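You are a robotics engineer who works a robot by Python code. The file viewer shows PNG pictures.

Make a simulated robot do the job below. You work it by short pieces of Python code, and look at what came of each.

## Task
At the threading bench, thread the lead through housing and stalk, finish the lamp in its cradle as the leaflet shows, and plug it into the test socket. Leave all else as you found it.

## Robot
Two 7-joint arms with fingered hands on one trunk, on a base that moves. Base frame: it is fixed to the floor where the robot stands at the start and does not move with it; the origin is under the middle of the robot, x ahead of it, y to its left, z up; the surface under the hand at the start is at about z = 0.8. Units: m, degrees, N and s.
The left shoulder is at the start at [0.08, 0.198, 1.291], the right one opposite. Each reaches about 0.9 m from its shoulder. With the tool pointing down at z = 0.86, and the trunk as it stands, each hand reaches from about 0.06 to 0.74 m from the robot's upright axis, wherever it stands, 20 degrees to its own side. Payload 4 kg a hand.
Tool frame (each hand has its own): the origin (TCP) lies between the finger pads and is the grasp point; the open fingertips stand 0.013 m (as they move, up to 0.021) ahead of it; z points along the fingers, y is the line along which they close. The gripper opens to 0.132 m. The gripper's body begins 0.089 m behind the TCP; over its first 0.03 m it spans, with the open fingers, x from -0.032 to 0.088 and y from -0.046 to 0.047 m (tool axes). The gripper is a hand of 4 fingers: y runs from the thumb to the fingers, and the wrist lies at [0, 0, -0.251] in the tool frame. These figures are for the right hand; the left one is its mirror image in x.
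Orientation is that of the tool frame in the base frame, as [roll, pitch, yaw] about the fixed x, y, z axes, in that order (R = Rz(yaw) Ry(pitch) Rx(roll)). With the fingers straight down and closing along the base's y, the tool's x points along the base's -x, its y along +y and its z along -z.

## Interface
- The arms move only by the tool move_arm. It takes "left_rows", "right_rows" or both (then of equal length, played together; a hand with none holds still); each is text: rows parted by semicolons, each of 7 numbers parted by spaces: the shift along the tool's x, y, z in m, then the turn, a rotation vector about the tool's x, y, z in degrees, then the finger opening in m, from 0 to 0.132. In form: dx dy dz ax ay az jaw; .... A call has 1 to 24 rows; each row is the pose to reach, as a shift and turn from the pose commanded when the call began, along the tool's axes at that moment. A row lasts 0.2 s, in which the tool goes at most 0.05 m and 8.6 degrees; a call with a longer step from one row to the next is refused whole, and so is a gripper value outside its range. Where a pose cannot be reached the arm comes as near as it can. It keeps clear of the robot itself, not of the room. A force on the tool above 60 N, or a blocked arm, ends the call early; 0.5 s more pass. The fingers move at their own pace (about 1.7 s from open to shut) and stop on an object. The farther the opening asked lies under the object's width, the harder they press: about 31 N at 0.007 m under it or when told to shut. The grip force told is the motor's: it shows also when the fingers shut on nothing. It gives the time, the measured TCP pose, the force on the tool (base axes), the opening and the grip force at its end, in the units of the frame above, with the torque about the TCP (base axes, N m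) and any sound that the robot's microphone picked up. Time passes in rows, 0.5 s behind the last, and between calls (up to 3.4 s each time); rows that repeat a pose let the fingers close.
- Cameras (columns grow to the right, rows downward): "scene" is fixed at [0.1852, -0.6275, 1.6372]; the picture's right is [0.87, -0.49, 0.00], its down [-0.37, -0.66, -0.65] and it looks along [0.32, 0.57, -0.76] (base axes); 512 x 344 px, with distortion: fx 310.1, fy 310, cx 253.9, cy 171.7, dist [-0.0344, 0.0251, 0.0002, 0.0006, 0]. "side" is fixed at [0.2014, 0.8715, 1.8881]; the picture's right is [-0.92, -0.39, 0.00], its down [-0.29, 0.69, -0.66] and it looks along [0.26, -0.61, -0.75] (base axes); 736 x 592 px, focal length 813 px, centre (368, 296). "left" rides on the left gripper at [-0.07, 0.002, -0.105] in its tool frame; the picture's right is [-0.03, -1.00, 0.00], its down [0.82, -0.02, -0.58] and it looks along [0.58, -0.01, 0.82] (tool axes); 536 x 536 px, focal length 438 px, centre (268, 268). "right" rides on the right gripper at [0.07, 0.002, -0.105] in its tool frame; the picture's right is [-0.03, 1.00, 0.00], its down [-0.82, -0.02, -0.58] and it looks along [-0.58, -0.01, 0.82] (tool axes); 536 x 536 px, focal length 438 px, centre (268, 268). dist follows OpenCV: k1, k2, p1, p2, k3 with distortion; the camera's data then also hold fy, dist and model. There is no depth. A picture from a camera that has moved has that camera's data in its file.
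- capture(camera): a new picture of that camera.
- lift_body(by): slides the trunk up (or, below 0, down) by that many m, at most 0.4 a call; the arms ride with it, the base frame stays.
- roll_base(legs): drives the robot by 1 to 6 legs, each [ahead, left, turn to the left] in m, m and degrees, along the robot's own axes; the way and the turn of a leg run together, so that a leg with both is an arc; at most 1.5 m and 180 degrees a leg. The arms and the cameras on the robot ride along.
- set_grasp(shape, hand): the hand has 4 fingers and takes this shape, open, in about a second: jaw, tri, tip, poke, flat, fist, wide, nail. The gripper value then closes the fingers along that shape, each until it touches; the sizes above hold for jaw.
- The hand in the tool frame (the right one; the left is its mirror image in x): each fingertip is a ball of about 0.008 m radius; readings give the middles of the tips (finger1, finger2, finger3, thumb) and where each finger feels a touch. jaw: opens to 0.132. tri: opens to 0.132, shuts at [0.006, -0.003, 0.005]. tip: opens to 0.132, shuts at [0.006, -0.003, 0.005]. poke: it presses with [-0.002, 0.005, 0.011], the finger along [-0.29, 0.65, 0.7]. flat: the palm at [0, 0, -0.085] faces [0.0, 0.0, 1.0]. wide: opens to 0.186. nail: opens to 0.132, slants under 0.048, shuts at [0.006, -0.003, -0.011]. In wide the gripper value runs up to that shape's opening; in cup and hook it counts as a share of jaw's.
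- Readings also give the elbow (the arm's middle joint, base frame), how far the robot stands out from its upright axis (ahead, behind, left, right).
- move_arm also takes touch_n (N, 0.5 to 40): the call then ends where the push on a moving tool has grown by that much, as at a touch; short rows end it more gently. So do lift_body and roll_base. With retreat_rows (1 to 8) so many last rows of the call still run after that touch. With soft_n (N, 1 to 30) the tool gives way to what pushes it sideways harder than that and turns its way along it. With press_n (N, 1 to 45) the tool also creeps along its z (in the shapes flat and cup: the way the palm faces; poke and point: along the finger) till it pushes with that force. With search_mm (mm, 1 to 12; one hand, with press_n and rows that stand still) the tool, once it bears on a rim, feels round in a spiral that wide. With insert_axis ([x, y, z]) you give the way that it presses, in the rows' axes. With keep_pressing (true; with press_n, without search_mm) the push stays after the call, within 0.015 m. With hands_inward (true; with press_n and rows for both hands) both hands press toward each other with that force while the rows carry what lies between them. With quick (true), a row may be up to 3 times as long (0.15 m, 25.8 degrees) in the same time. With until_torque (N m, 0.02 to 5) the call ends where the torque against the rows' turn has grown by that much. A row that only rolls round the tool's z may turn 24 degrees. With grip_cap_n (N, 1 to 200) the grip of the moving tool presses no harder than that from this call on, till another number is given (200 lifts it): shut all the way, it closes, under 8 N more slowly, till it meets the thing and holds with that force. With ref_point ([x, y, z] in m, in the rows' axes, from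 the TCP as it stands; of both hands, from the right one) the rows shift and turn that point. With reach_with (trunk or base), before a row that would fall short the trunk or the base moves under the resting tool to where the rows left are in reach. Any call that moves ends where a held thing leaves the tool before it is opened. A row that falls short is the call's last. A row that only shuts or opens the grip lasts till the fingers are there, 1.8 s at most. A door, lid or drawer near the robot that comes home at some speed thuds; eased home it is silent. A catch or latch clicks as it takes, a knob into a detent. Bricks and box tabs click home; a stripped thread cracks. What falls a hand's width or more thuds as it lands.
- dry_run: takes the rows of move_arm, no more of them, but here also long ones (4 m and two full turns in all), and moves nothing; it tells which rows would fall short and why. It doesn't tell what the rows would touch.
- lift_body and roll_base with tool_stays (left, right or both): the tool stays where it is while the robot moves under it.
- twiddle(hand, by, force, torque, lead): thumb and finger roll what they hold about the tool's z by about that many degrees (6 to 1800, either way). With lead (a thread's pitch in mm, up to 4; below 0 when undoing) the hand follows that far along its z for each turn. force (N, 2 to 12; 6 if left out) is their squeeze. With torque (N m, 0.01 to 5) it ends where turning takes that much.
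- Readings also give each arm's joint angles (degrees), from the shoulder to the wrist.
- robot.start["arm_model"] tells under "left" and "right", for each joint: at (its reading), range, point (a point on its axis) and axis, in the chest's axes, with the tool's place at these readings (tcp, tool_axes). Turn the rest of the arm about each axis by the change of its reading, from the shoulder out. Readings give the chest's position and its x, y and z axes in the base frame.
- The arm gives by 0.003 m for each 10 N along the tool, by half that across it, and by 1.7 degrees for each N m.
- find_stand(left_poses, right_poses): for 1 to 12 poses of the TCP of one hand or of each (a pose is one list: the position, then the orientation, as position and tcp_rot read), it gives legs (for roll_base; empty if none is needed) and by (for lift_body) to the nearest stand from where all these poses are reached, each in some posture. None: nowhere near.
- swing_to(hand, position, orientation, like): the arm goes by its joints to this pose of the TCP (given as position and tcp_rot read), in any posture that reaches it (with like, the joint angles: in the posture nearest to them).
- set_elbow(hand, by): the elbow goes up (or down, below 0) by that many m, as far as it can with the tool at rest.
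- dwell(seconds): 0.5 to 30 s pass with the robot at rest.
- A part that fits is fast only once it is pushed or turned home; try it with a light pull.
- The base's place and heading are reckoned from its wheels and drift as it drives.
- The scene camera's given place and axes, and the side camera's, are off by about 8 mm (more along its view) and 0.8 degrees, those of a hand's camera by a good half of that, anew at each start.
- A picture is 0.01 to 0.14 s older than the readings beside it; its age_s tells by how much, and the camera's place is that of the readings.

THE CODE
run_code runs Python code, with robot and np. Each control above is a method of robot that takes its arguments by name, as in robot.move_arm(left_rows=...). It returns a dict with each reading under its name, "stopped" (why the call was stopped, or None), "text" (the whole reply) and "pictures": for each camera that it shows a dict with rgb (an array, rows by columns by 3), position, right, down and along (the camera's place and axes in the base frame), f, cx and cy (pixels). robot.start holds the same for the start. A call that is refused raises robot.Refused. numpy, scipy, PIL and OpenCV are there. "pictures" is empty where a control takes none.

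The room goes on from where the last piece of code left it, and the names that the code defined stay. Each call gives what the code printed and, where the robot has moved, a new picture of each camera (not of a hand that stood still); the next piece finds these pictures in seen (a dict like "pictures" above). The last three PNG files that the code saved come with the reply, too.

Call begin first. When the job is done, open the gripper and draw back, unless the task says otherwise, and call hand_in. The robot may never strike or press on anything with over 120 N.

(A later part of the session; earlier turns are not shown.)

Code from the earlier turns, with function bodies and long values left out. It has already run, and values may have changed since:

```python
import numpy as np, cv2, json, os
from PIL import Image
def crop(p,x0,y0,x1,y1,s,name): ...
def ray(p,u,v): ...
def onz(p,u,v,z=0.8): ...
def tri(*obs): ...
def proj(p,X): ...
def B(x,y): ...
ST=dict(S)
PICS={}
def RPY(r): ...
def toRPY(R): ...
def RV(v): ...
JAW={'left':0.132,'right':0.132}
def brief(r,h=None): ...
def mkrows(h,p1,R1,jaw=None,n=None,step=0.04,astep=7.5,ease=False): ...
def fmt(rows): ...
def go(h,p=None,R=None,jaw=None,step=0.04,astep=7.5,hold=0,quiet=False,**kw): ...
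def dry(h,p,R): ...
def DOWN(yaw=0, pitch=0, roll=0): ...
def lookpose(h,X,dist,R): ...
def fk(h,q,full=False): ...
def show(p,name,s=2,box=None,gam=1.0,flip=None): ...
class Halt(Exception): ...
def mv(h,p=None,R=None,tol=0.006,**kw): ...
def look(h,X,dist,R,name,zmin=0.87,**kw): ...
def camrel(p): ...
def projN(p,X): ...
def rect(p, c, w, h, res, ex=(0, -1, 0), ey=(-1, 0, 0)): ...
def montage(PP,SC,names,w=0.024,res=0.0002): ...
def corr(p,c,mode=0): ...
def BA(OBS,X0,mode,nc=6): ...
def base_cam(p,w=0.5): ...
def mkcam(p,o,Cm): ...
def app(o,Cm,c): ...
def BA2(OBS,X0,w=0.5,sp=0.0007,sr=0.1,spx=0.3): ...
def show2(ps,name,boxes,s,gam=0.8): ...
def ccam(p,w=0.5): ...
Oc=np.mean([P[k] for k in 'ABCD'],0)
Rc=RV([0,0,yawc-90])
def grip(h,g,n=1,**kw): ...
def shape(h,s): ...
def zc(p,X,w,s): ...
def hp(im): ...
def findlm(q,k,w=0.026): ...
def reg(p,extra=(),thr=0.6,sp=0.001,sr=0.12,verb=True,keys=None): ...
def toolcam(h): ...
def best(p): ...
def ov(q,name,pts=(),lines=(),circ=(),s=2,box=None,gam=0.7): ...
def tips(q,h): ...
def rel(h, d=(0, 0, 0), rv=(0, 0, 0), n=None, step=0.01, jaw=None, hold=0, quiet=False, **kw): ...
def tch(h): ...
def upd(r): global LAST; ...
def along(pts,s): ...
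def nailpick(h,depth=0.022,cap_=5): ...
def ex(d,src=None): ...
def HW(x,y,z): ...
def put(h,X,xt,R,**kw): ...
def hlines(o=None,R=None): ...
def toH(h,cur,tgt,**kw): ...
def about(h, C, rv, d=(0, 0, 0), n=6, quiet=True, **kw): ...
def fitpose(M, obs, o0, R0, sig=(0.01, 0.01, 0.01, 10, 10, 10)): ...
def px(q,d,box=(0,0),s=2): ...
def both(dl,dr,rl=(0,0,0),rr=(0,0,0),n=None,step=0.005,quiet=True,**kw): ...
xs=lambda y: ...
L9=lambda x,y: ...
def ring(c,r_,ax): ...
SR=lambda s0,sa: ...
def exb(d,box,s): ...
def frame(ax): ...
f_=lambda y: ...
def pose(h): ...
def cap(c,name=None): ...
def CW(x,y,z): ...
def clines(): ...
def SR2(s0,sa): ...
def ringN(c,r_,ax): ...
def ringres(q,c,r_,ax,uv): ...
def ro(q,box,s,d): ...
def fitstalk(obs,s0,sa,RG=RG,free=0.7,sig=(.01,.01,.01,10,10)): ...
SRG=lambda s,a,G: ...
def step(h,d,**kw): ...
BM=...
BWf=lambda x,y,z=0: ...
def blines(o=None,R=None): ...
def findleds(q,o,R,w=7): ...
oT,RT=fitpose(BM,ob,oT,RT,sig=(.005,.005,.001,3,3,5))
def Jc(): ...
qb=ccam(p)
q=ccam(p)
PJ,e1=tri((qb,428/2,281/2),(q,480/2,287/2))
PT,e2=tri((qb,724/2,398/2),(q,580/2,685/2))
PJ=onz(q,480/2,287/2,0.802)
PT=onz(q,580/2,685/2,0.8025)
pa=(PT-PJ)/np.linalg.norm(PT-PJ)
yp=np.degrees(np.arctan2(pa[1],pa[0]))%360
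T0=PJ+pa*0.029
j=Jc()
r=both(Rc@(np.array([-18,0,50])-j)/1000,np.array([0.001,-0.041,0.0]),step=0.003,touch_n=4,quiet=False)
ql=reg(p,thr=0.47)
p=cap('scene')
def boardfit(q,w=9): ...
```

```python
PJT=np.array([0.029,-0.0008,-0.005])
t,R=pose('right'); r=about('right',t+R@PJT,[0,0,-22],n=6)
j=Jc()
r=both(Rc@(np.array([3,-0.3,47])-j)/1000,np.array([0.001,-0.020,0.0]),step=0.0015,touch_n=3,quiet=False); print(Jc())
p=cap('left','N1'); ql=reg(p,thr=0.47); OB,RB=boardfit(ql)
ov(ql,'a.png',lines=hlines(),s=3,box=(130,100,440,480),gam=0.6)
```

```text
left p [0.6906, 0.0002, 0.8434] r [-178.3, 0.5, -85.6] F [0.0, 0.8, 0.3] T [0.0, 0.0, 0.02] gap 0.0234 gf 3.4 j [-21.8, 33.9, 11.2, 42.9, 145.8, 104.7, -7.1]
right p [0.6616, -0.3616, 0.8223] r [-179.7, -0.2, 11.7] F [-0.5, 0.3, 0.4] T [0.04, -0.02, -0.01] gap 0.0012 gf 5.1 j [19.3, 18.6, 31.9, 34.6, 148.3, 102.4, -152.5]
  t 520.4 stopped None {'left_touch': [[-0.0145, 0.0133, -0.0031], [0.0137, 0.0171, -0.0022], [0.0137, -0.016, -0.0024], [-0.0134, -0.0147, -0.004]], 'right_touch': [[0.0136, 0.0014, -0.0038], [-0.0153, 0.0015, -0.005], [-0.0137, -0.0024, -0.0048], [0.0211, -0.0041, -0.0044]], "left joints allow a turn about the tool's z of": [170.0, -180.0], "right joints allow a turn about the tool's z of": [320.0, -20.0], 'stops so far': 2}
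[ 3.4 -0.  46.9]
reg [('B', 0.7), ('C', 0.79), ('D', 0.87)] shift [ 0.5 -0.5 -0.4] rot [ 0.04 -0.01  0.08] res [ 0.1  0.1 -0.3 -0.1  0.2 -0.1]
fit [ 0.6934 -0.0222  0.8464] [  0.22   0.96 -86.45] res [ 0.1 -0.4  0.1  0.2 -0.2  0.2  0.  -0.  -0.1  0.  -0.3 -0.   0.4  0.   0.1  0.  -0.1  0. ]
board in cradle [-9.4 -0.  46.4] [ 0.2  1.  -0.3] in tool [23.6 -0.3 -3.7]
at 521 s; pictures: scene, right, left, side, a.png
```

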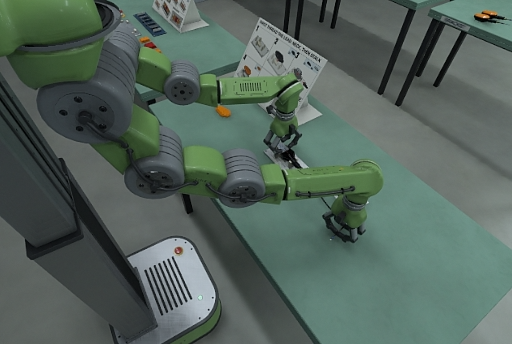

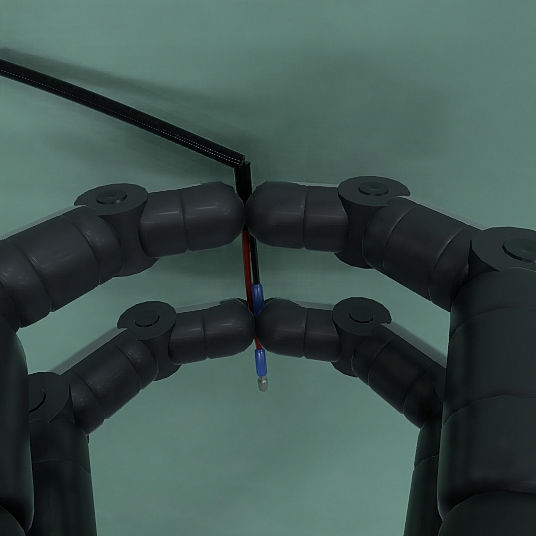

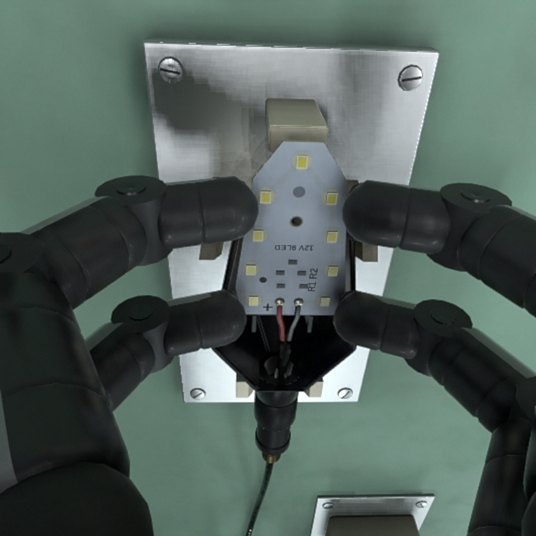

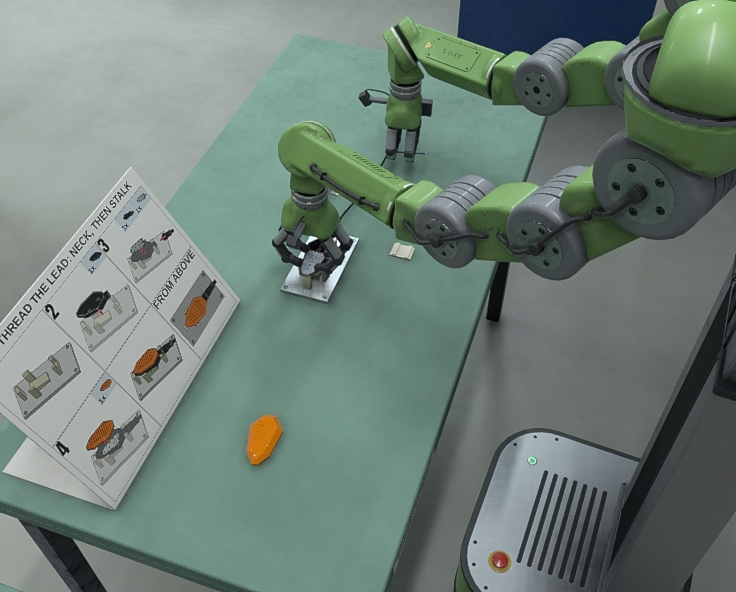

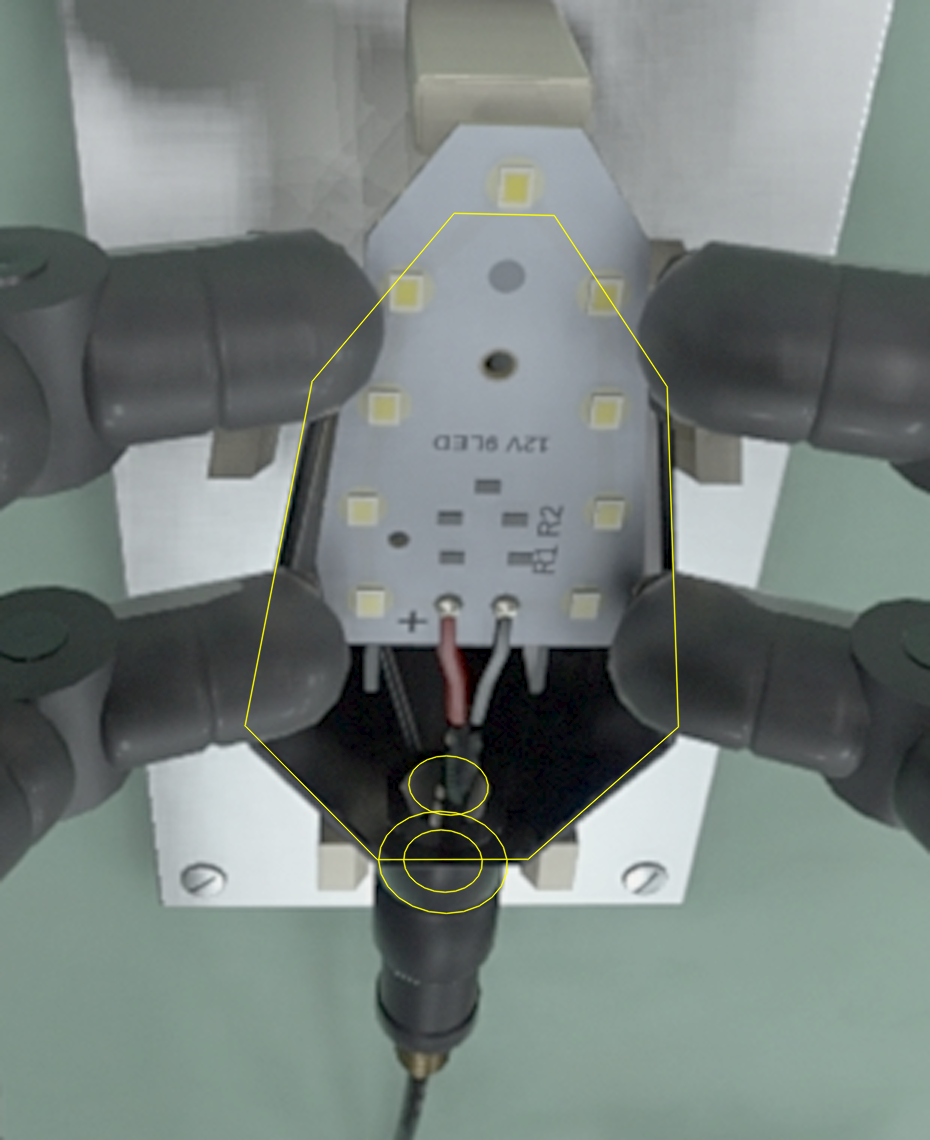

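```python
r=both(Rc@np.array([5,0,-0.5])/1000,np.array([0.0,-0.005,0.0]),step=0.001,touch_n=3); print(Jc(),r['stopped'])
rows=[[0,0,0,0,0,0,g] for g in np.r_[np.linspace(0.018,0.036,7),0.036,0.036]]
r=upd(robot.move_arm(left_rows=fmt(rows))); JAW['left']=0.036; brief(r,'left')
p=cap('left','N2'); ql=reg(p,thr=0.47)
ov(ql,'a.png',lines=hlines(),s=3,box=(130,100,440,480),gam=0.6)
```

```text
[ 7.3 -1.  47.3] None
left p [0.6896, -0.0042, 0.8439] r [-178.3, 0.5, -85.6] F [0.7, -0.2, 0.4] T [0.0, 0.04, 0.05] gap 0.0351 gf 0.0 j [-22.4, 34.6, 10.7, 42.4, 146.1, 104.2, -6.3]
  t 525.0 stopped None {'left_mean force': [0.03, 0.13, -0.25], 'right_mean force': [-0.04, -0.02, 0.1], 'right_touch': [[0.0143, 0.001, -0.0039], [-0.0161, 0.0018, -0.0052], [-0.0142, -0.0018, -0.0038], [0.0211, -0.0043, -0.0046]], "left joints allow a turn about the tool's z of": [170.0, -180.0], 'stops so far': 2}
reg [('A', 0.58), ('B', 0.71), ('C', 0.79), ('D', 0.85)] shift [ 0.5 -0.8 -0.5] rot [0.06 0.01 0.04] res [-0.1  0.2  0.2  0.  -0.2 -0.2  0.1 -0.1]
at 525 s; pictures: scene, right, left, side, a.png
```

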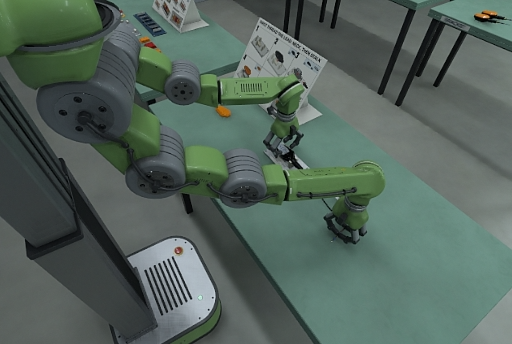

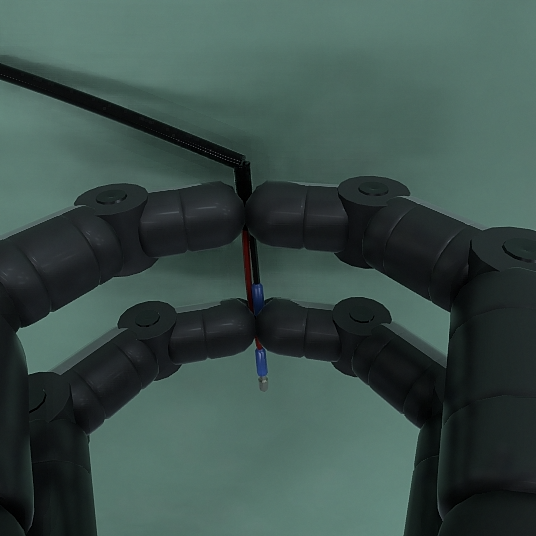

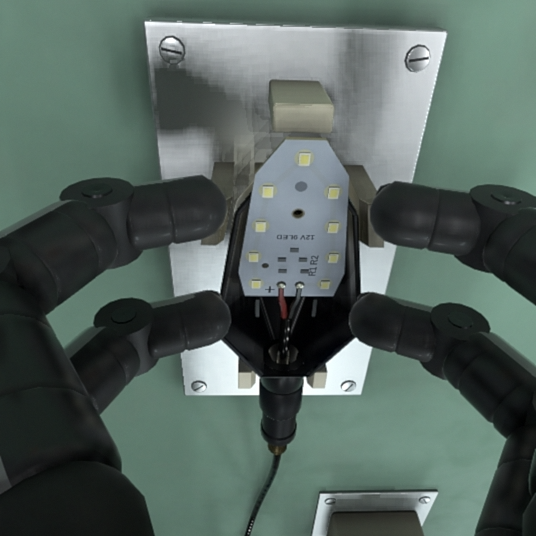

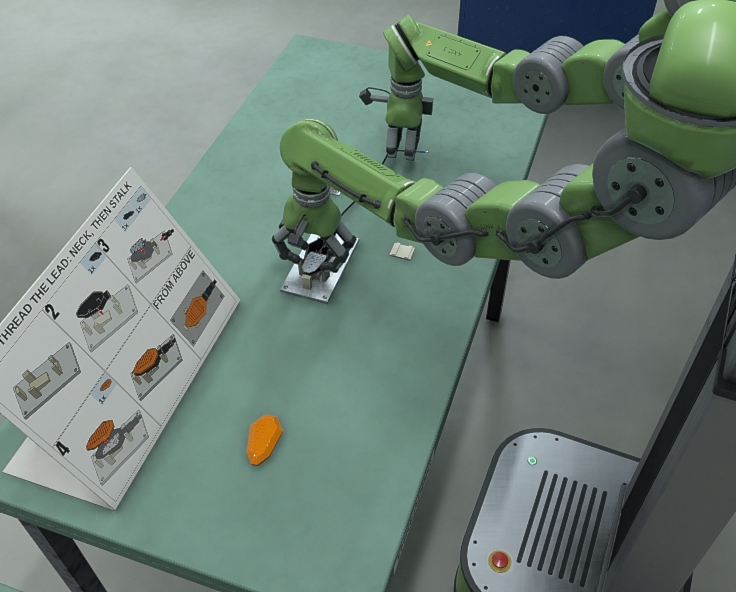

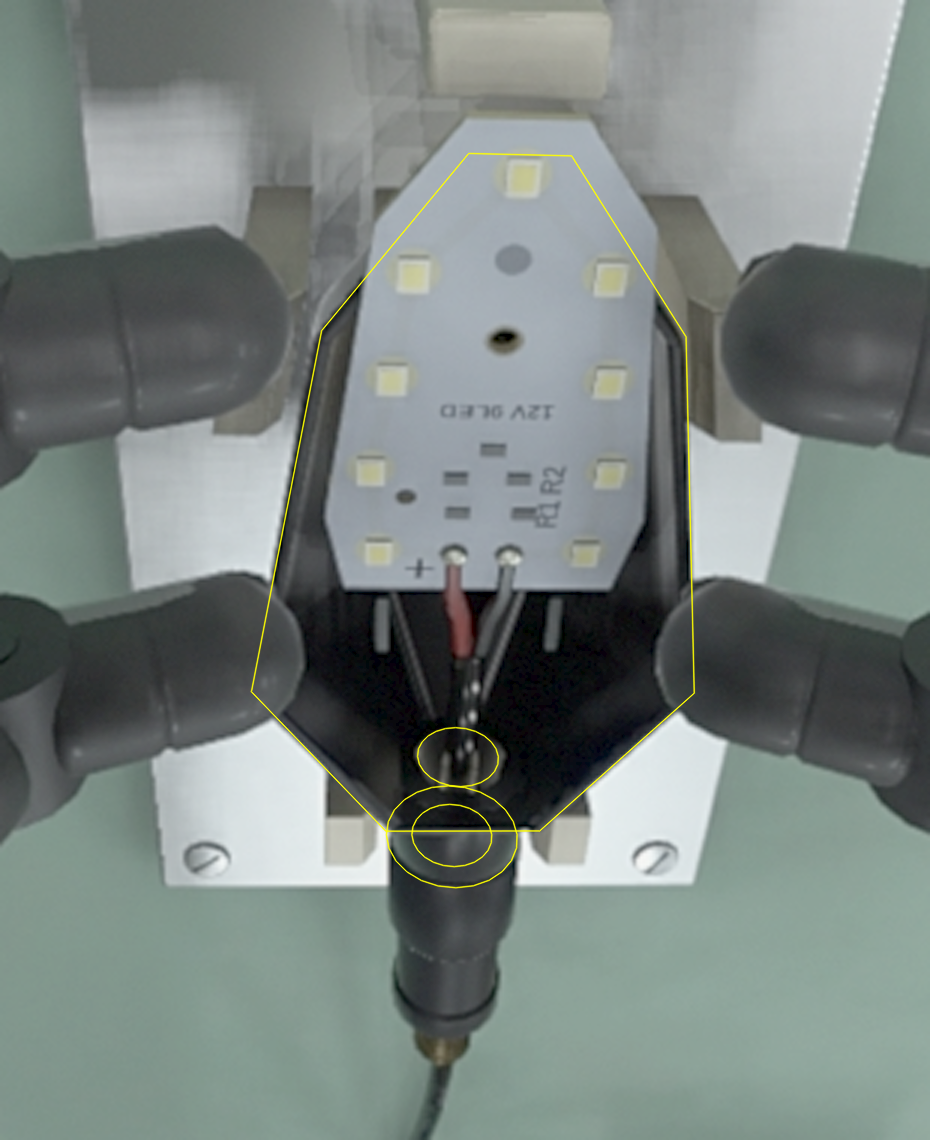

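```python
def boardfit2(q,o,Rr,w=9,verb=True):
    for it in range(2):
        ob=findleds(q,o,Rr,w=w)
        import io,contextlib
        with contextlib.redirect_stdout(io.StringIO()) as f: o,Rr=fitpose(BM,ob,o,Rr,sig=(.01,.01,.01,10,10,10))
    if verb: print('board in cradle',(Rc.T@(o-Oc)*1000).round(1),toRPY(Rc.T@Rr).round(1),len(ob),'maxres',max(np.abs(proj(q,o+Rr@BM[k])-uv).max() for _,k,uv in ob).round(1))
    return o,Rr
OB,RB=boardfit2(ql,CW(-5,0,37),Rc@RV([0,9,0]))
r=rel('left',[0,-0.004,0.008],step=0.004,quiet=True)
for i in range(3):
    r=rel('right',[0,-0.003,0],step=0.001,quiet=True,touch_n=2.5)
    p=cap('left','N3'); ql=reg(p,thr=0.47,verb=False); OB,RB=boardfit2(ql,OB,RB); print(r['stopped'],r.get('heard'),ST['right_wrist_force'])
ov(ql,'a.png',lines=hlines(),s=3,box=(130,70,440,450),gam=0.6)
```

```text
board in cradle [-5.5 -0.1 38.6] [0.2 9.6 0.1] 9 maxres 0.4
board in cradle [-5.5  0.1 38.3] [0.1 9.6 0.2] 9 maxres 0.4
None None [0.2, 0.9, -0.7]
board in cradle [-4.5  0.6 38.1] [0.3 9.4 1. ] 9 maxres 0.3
None None [-1.0, 1.7, -0.2]
board in cradle [-1.7  1.2 31.6] [ 0.8 17.7  1.6] 9 maxres 0.3
None None [0.1, -0.3, 0.1]
at 530 s; pictures: scene, right, left, side, a.png
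```

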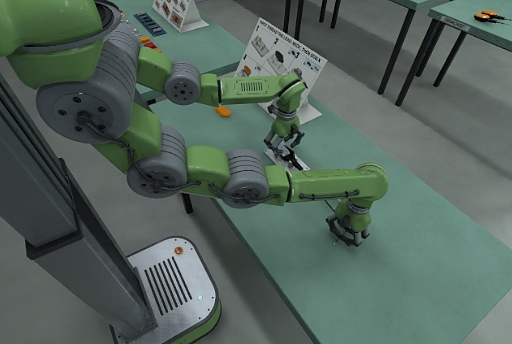

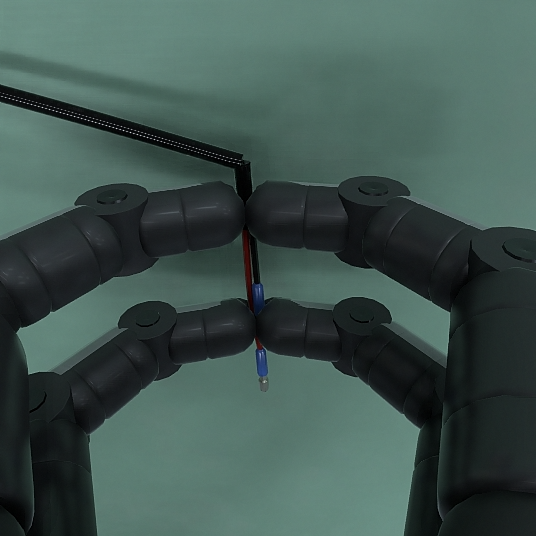

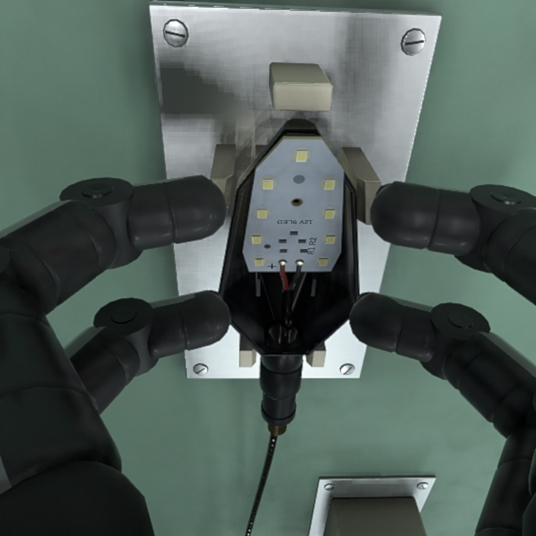

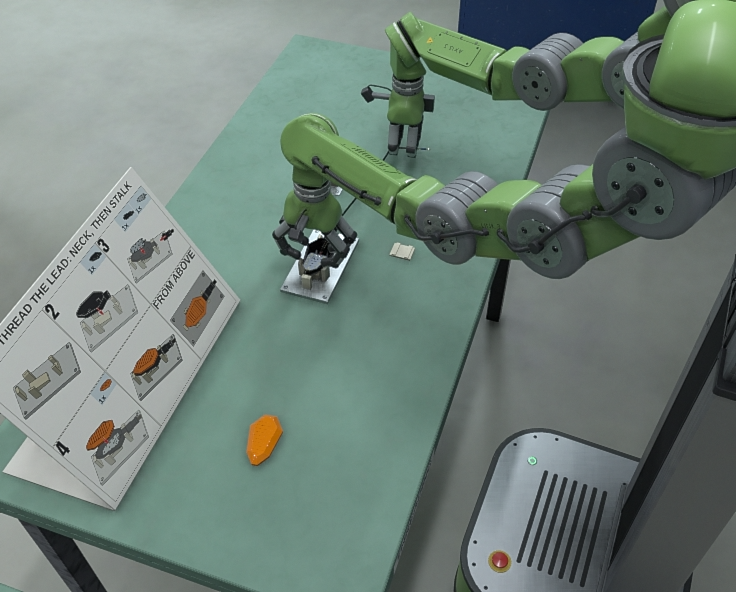

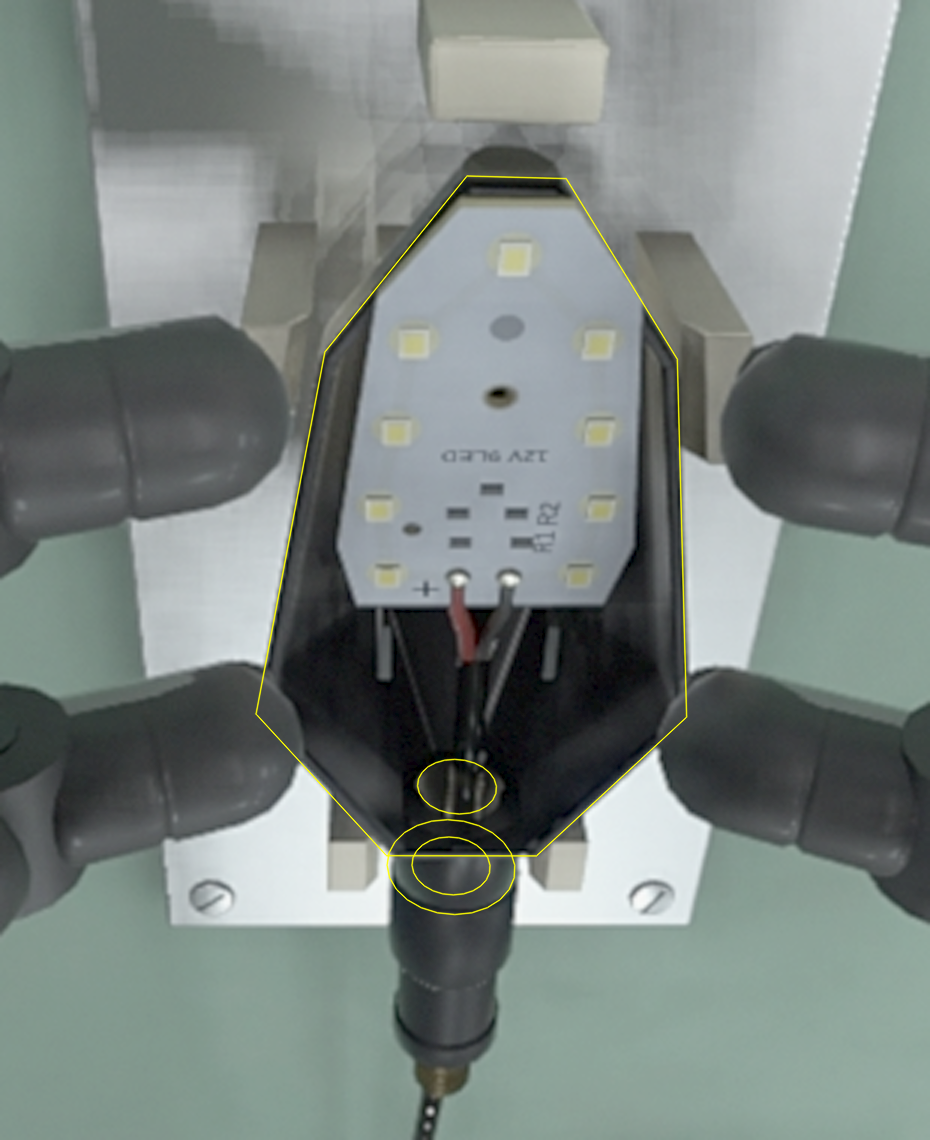

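```python
for i in range(7):
    r=rel('right',[0,-0.002,0],step=0.0007,quiet=True,touch_n=2.5,hold=2)
    p=cap('left','N4'); ql=reg(p,thr=0.47,verb=False)
    try:
        cand=[(OB+Rc[:,0]*0.002,RB),(CW((Rc.T@(OB-Oc))[0]*1000+2,0,32.3),Rc),(CW((Rc.T@(OB-Oc))[0]*1000+2,0,32.3),Rc@RV([0,8,0]))]
        bestc=max(cand,key=lambda c:len(findleds(ql,*c,w=5)))
        OB,RB=boardfit2(ql,*bestc,w=7)
    except Exception as e: print(e); break
    print('   ',r['stopped'],r.get('heard'),r.get('right_mean force'))
    if r['stopped'] or r.get('heard') or (Rc.T@(OB-Oc))[0]>0.0088 or r['right_mean force'][1]>1.0: break
ov(ql,'a.png',lines=hlines()+blines(),s=3,box=(130,70,440,450),gam=0.6)
```

```text
board in cradle [-0.4  1.2 31.4] [ 0.9 17.1  1.4] 9 maxres 0.3
    None None [-0.16, -0.19, -0.18]
board in cradle [ 2.6  1.2 30.3] [15.6 13.1  0.9] 9 maxres 0.4
    None None [0.52, 0.21, 0.15]
board in cradle [ 4.1  1.4 29.9] [18.9 10.5  1.1] 9 maxres 0.4
    None None [0.38, -0.01, -0.14]
board in cradle [ 6.5  1.4 29.4] [14.4  6.3  0.5] 9 maxres 0.3
    None None [0.13, 0.13, 0.08]
board in cradle [ 8.5  1.2 29.2] [9.  3.7 0.9] 9 maxres 0.4
    None None [-0.02, -0.15, -0.16]
board in cradle [ 9.7  1.2 29.3] [0.2 2.6 1.1] 9 maxres 0.3
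    None None [0.02, -0.02, 0.08]
at 537 s; pictures: scene, right, side, a.png
```

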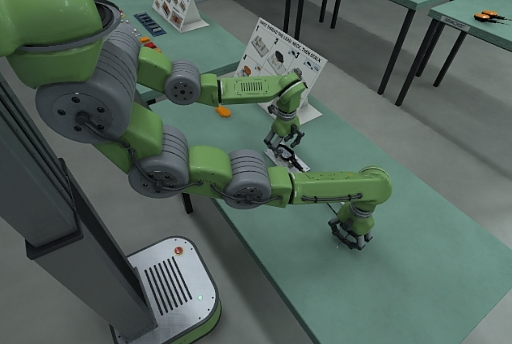

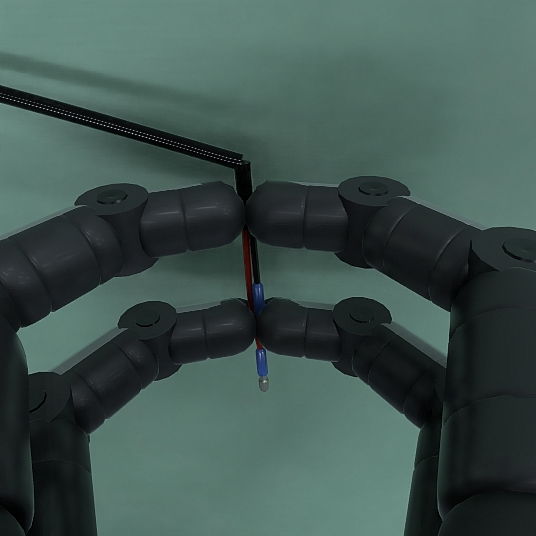

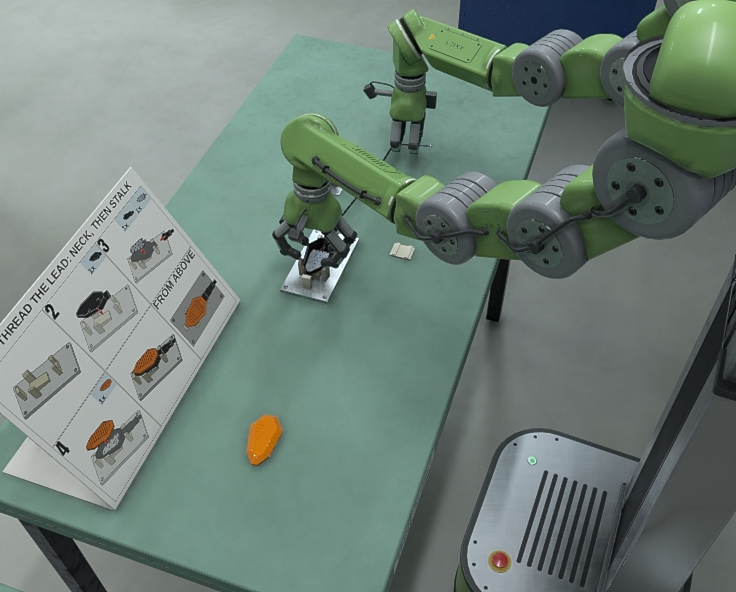

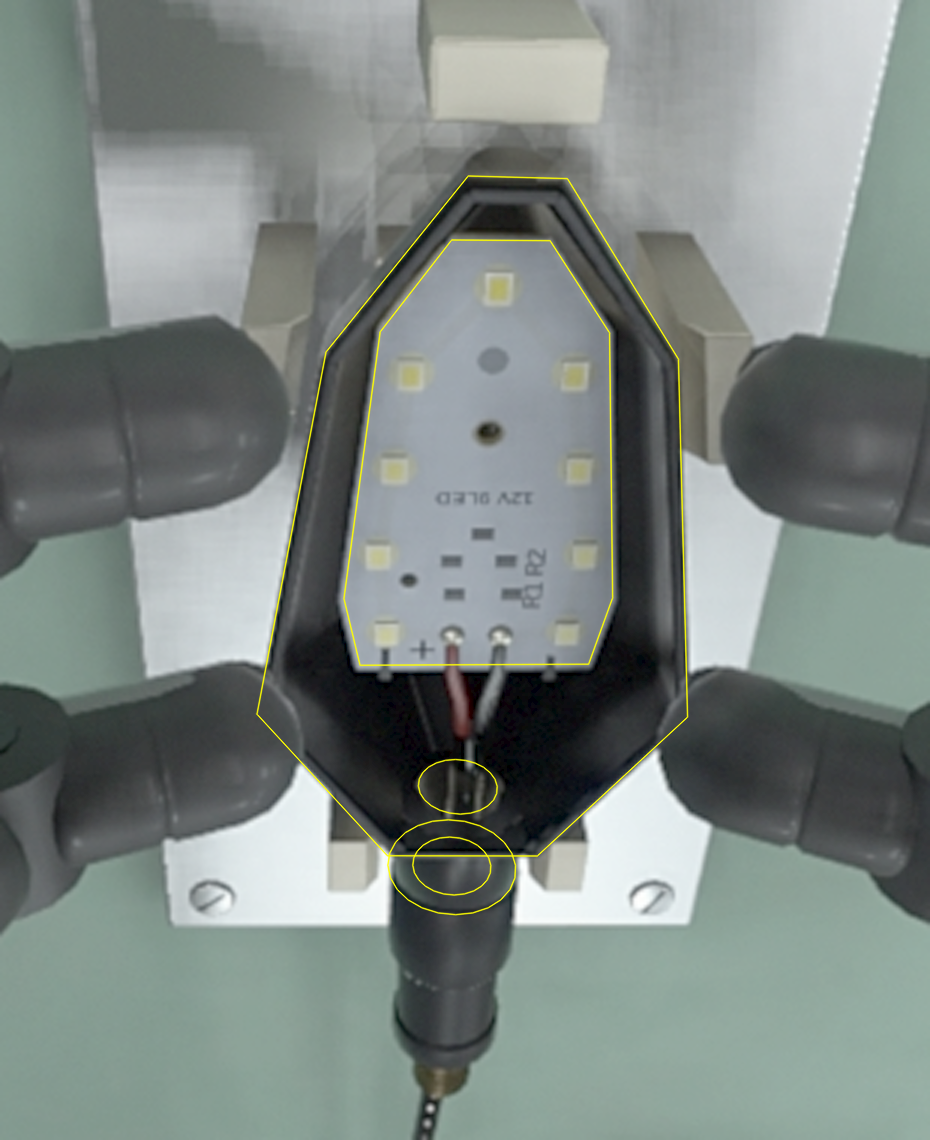

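```python
r=rel('left',[0,0,0.045],step=0.015,quiet=True)
r=shape('left','poke')
NT=np.array([-0.0015,0.0005,0.0163])
Rp=DOWN(-15,0)
S0=OB+RB@np.array([-0.035,0,0]); print(S0)
put('left',S0+[0,0,0.05],NT,Rp)
put('left',S0+[0,0,0.008],NT,Rp,step=0.006,touch_n=2)
def pressdown(h,fmax=10,dz=0.0007,nmax=12,pt=None):
    for i in range(nmax):
        r=rel(h,[0,0,-dz],n=1,hold=2,quiet=True,touch_n=8)
        F=r.get(h+'_mean force',ST[h+'_wrist_force']); t,R=pose(h)
        print((Rc.T@(t+R@(NT if pt is None else pt)-Oc)*1000).round(1),F,r.get('heard'),r['stopped'])
        if r.get('heard') or F[2]>fmax or r['stopped']: break
    return r
r=rel('left',[0,0,-0.012],step=0.001,touch_n=1.2,quiet=True); print(r.get('heard')); tch('left')
if not r.get('heard'): r=pressdown('left',fmax=9)
```

```text
[ 0.693  -0.0065  0.831 ]
left p [0.6909, -0.0069, 0.8457] r [179.9, -0.1, 164.9] F [0.2, 0.0, 0.4] T [0.04, 0.02, 0.0] gap 0.0001 gf 0.0 j [-22.1, 34.5, 18.2, 32.1, 148.1, 102.1, -115.0]
  t 548.4 stopped stopped in row 11 (left hand): the force on the tool changed by as much as was asked; the commanded pose now lies on the row's line, as far along as the tool got {'left_touch': [None, None, None, [-0.0013, 0.0, 0.016]], 'right_touch': [[0.0139, 0.0012, -0.004], [-0.0166, 0.002, -0.005], [-0.0137, -0.0016, -0.0043], [0.022, -0.0036, -0.0046]], "left joints allow a turn about the tool's z of": [60.0, -290.0], 'stops so far': 2, 'stopped in row 11 (left hand)': "the force on the tool changed by as much as was asked; the commanded pose now lies on the row's line, as far along as the tool got"}
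None
  tips [[-0.0173, 0.0117, -0.0328], [0.0182, 0.0111, -0.0333], [0.0182, -0.0107, -0.0333], [-0.0002, 0.0003, 0.0042]] touch [None, None, None, [-0.0013, 0.0, 0.016]]
[-25.2   0.9  29.2] [0.04, 0.47, 2.2] None None
[-25.3   0.9  29.1] [-0.29, 0.26, 2.66] None None
[-24.4   0.9  30. ] [0.04, -0.53, 3.74] None None
[-24.5   1.2  30.5] [0.47, 0.14, 5.26] None None
[-24.7   1.4  29.9] [-0.64, -0.2, 6.31] None None
[-23.9   0.3  30.9] [-0.5, -0.14, 7.09] None None
[-23.6  -0.2  30.8] [-0.41, 0.04, 7.9] None None
[-23.4   0.3  29.4] [-1.22, -0.33, 8.67] None None
[-23.7   0.9  29.4] [-1.26, -0.21, 11.3] None None
at 557 s; pictures: scene, left, side
```

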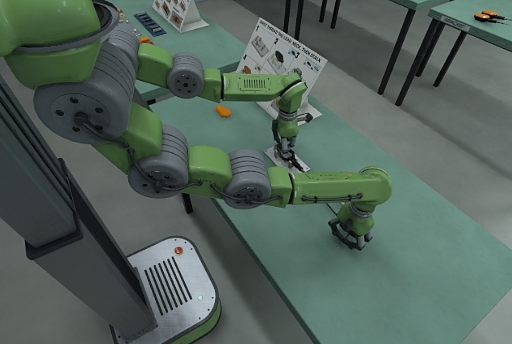

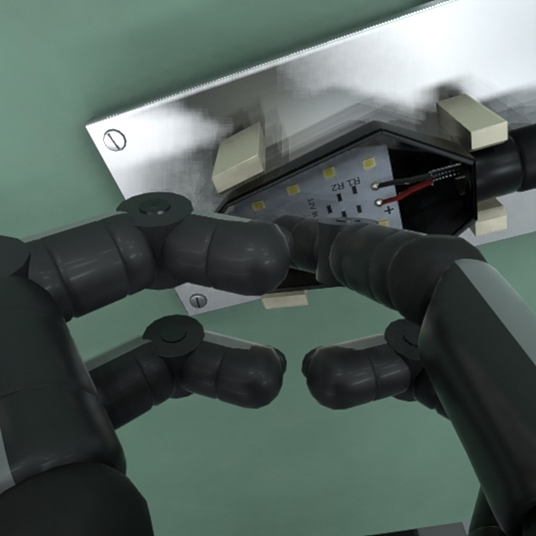

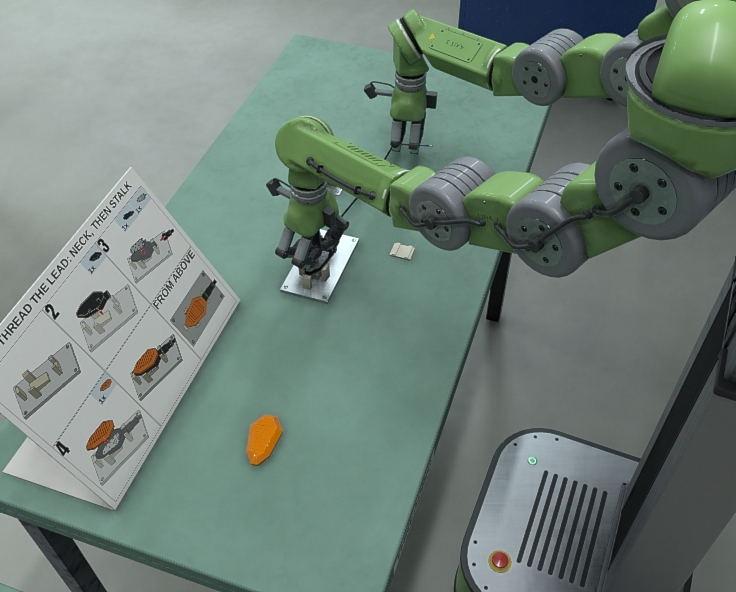

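```python
r=rel('left',[0,0,0.05],step=0.005,quiet=True); print(r.get('heard'))
r=shape('left','jaw')
p=look('left',HW(-45,0,-8),0.15,DOWN(93.8,-10),'N5',zmin=0.875); ql=reg(p,thr=0.47); OB,RB=boardfit2(ql,OB,RB)
ov(ql,'a.png',lines=hlines(),s=3,box=(130,90,440,470),gam=0.6)
for k in ['leaf0','leaf1','leaf2','leaf3']: print(k,PICS[k]['position'])
show(PICS['leaf2'],'b.png',2); show(PICS['leaf3'],'c.png',2)
```

```text
None
N5 [0.6921 0.0077 0.8779] err 0.0010 [-24.6, 39.6, 11.5, 37.9, 133.5, 114.5, -9.6]
reg [('A', 0.69), ('B', 0.69), ('C', 0.8), ('D', 0.85)] shift [ 0.3 -0.4 -0.7] rot [ 0.04 -0.01  0.08] res [-0.   0.   0.1  0.2 -0.3 -0.2  0.3 -0.1]
board in cradle [11.4  0.9 30.6] [-0.1  0.   0.4] 9 maxres 0.3
leaf0 [0.4772 0.3088 1.1262]
leaf1 [0.6711 0.2144 1.0847]
leaf2 [0.6087 0.2317 0.9755]
leaf3 [0.5985 0.3962 0.9782]
at 565 s; pictures: scene, left, side, a.png, b.png, c.png
```

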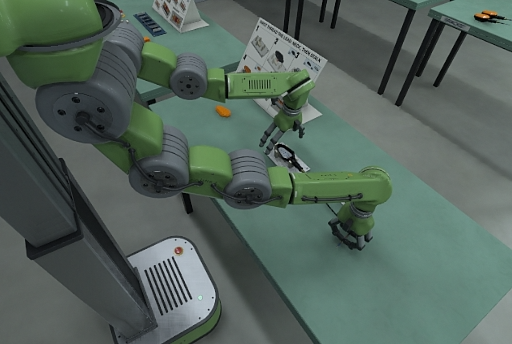

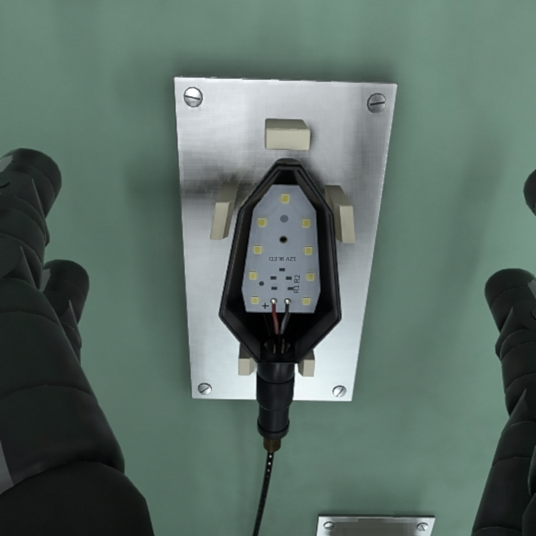

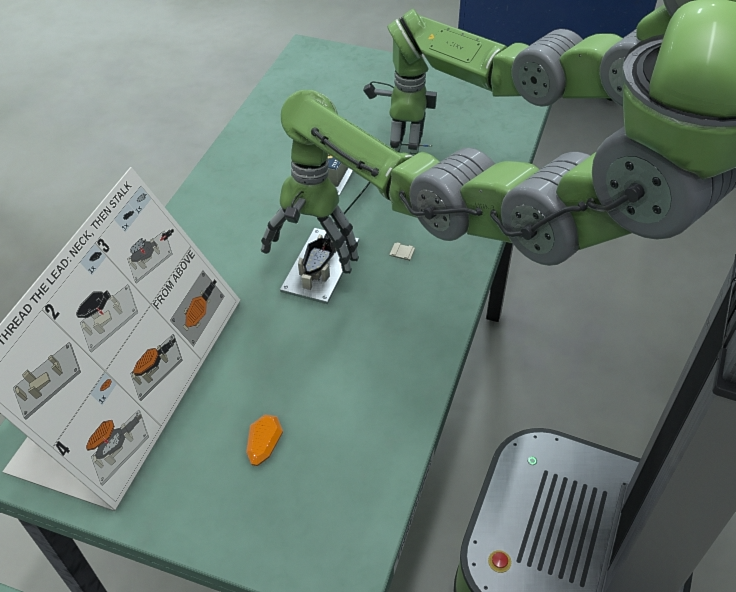

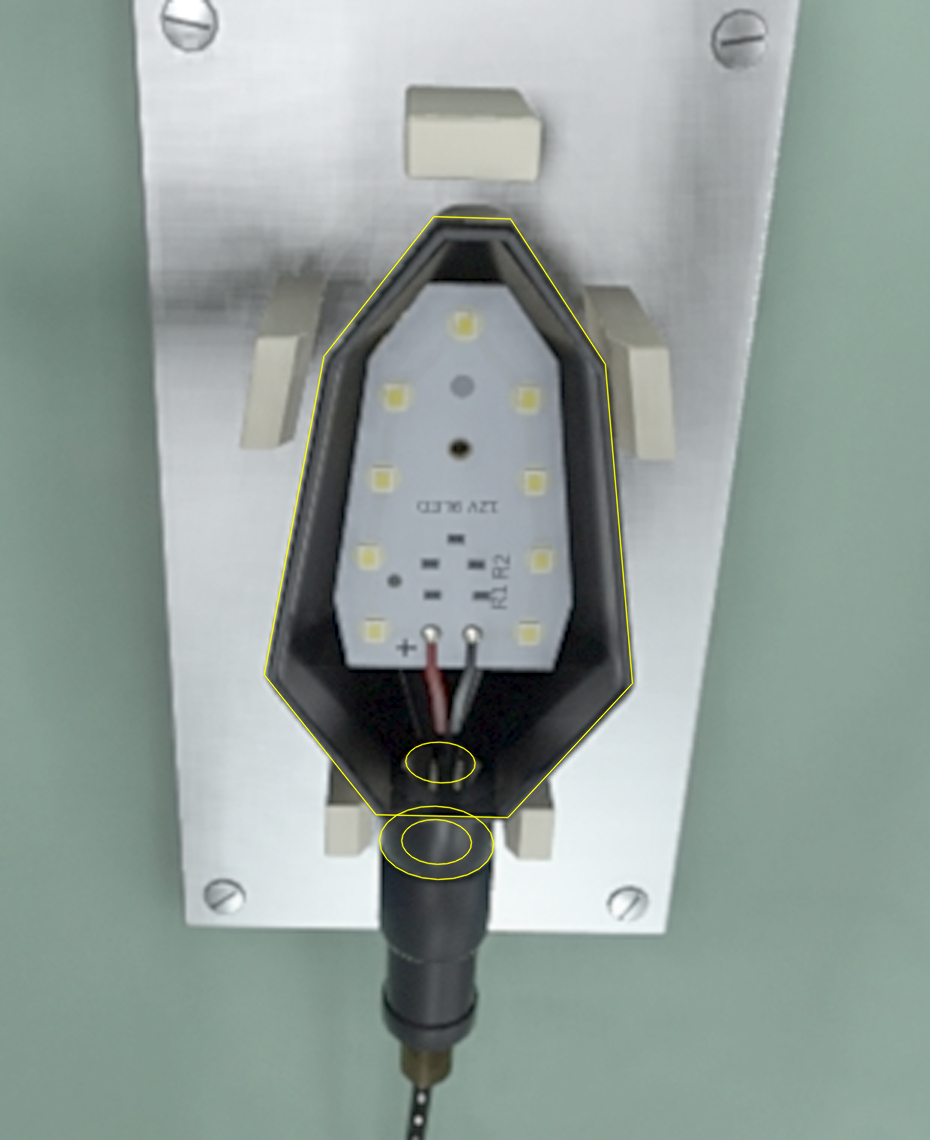

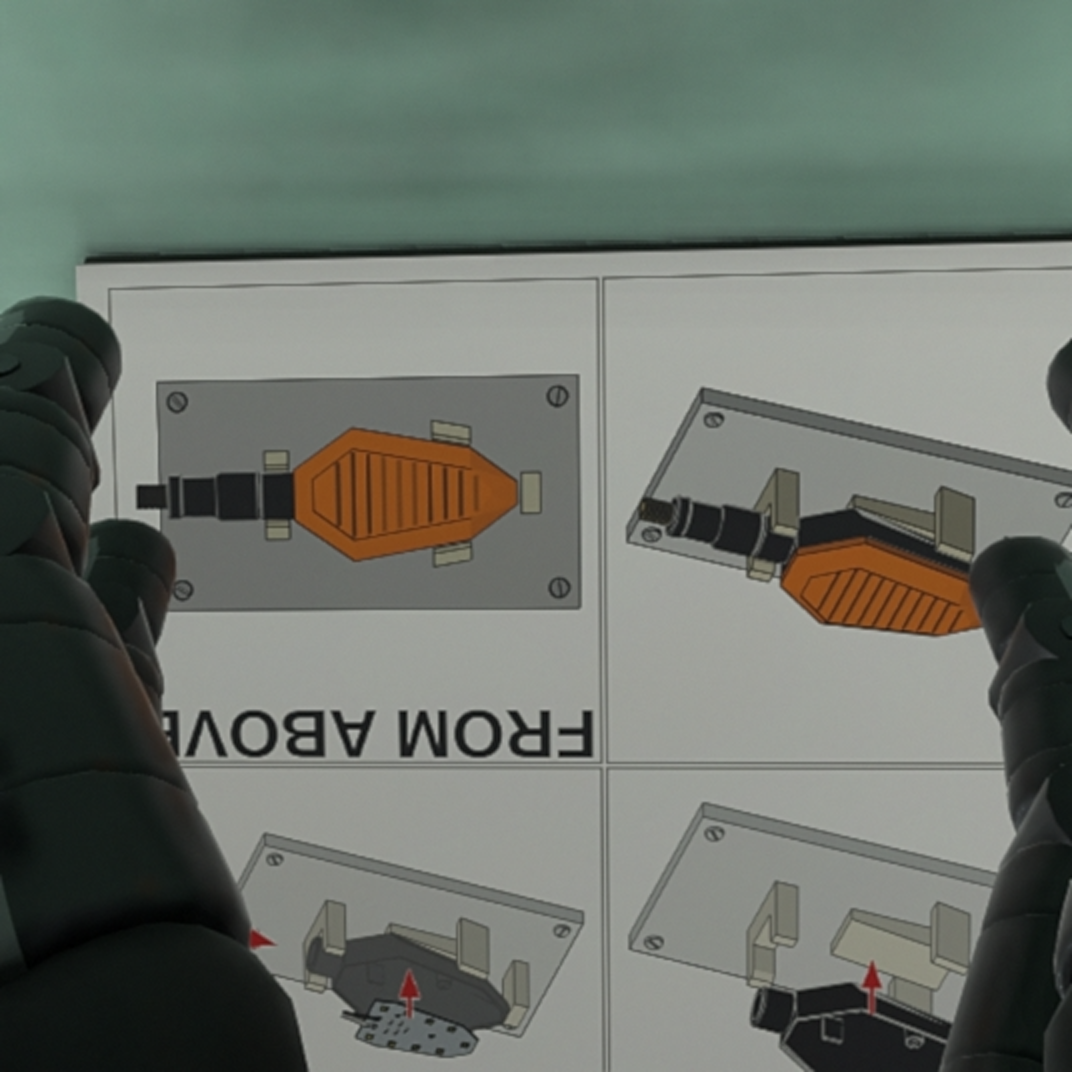

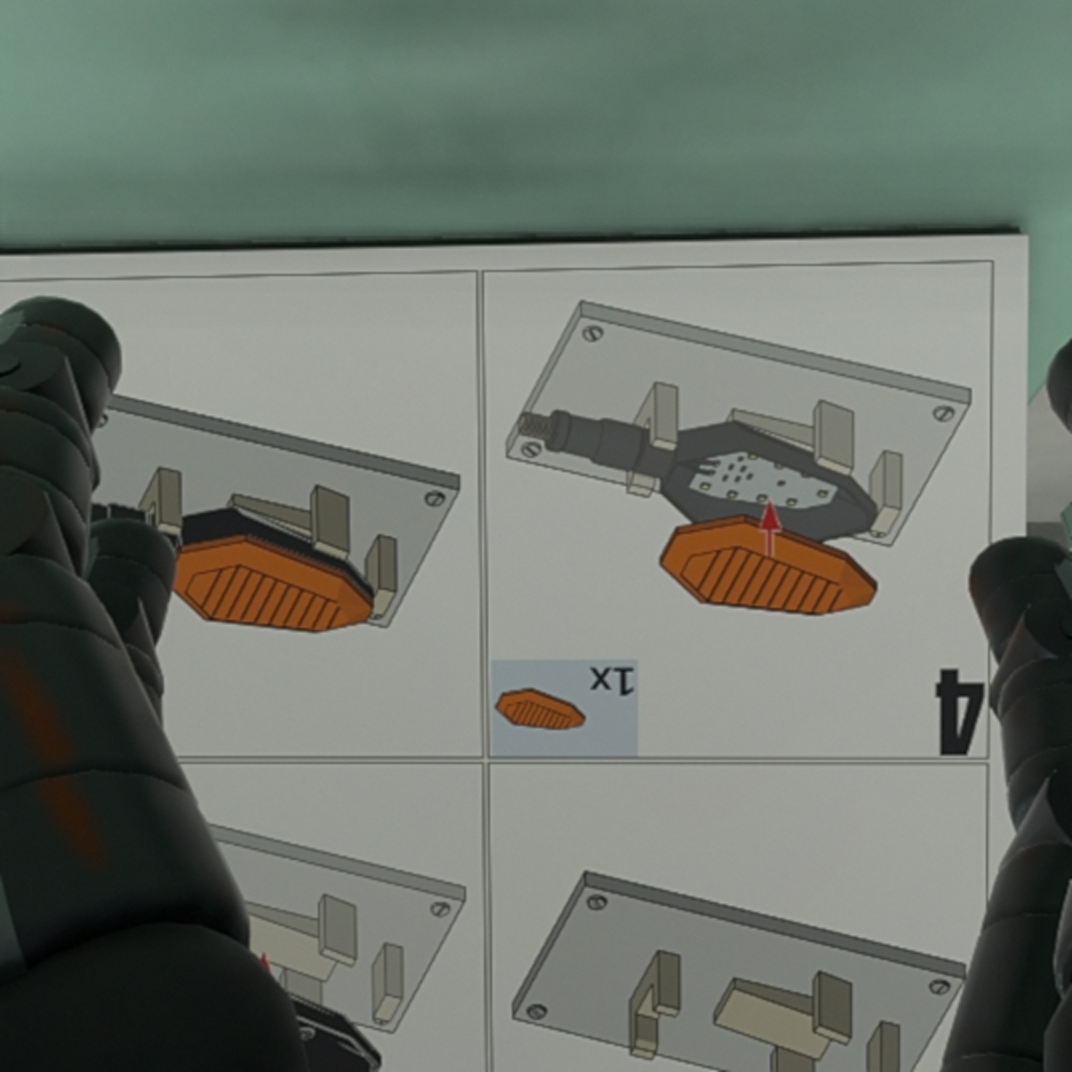

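```python
show(ql,'a.png',7,box=(210,150,350,380),gam=0.5)
q4=reg(PICS['N4'],thr=0.47,verb=False)
a=PICS['N4']['rgb'][200:228,278:306]; b=PICS['N5']['rgb'][226:254,269:297]
im=np.hstack([cv2.resize(np.ascontiguousarray(x),None,fx=18,fy=18,interpolation=cv2.INTER_CUBIC) for x in(a,b)])
Image.fromarray((255*(im/255.)**0.5).astype(np.uint8)).save('b.png')
```

```text
at 565 s; pictures: a.png, b.png
```

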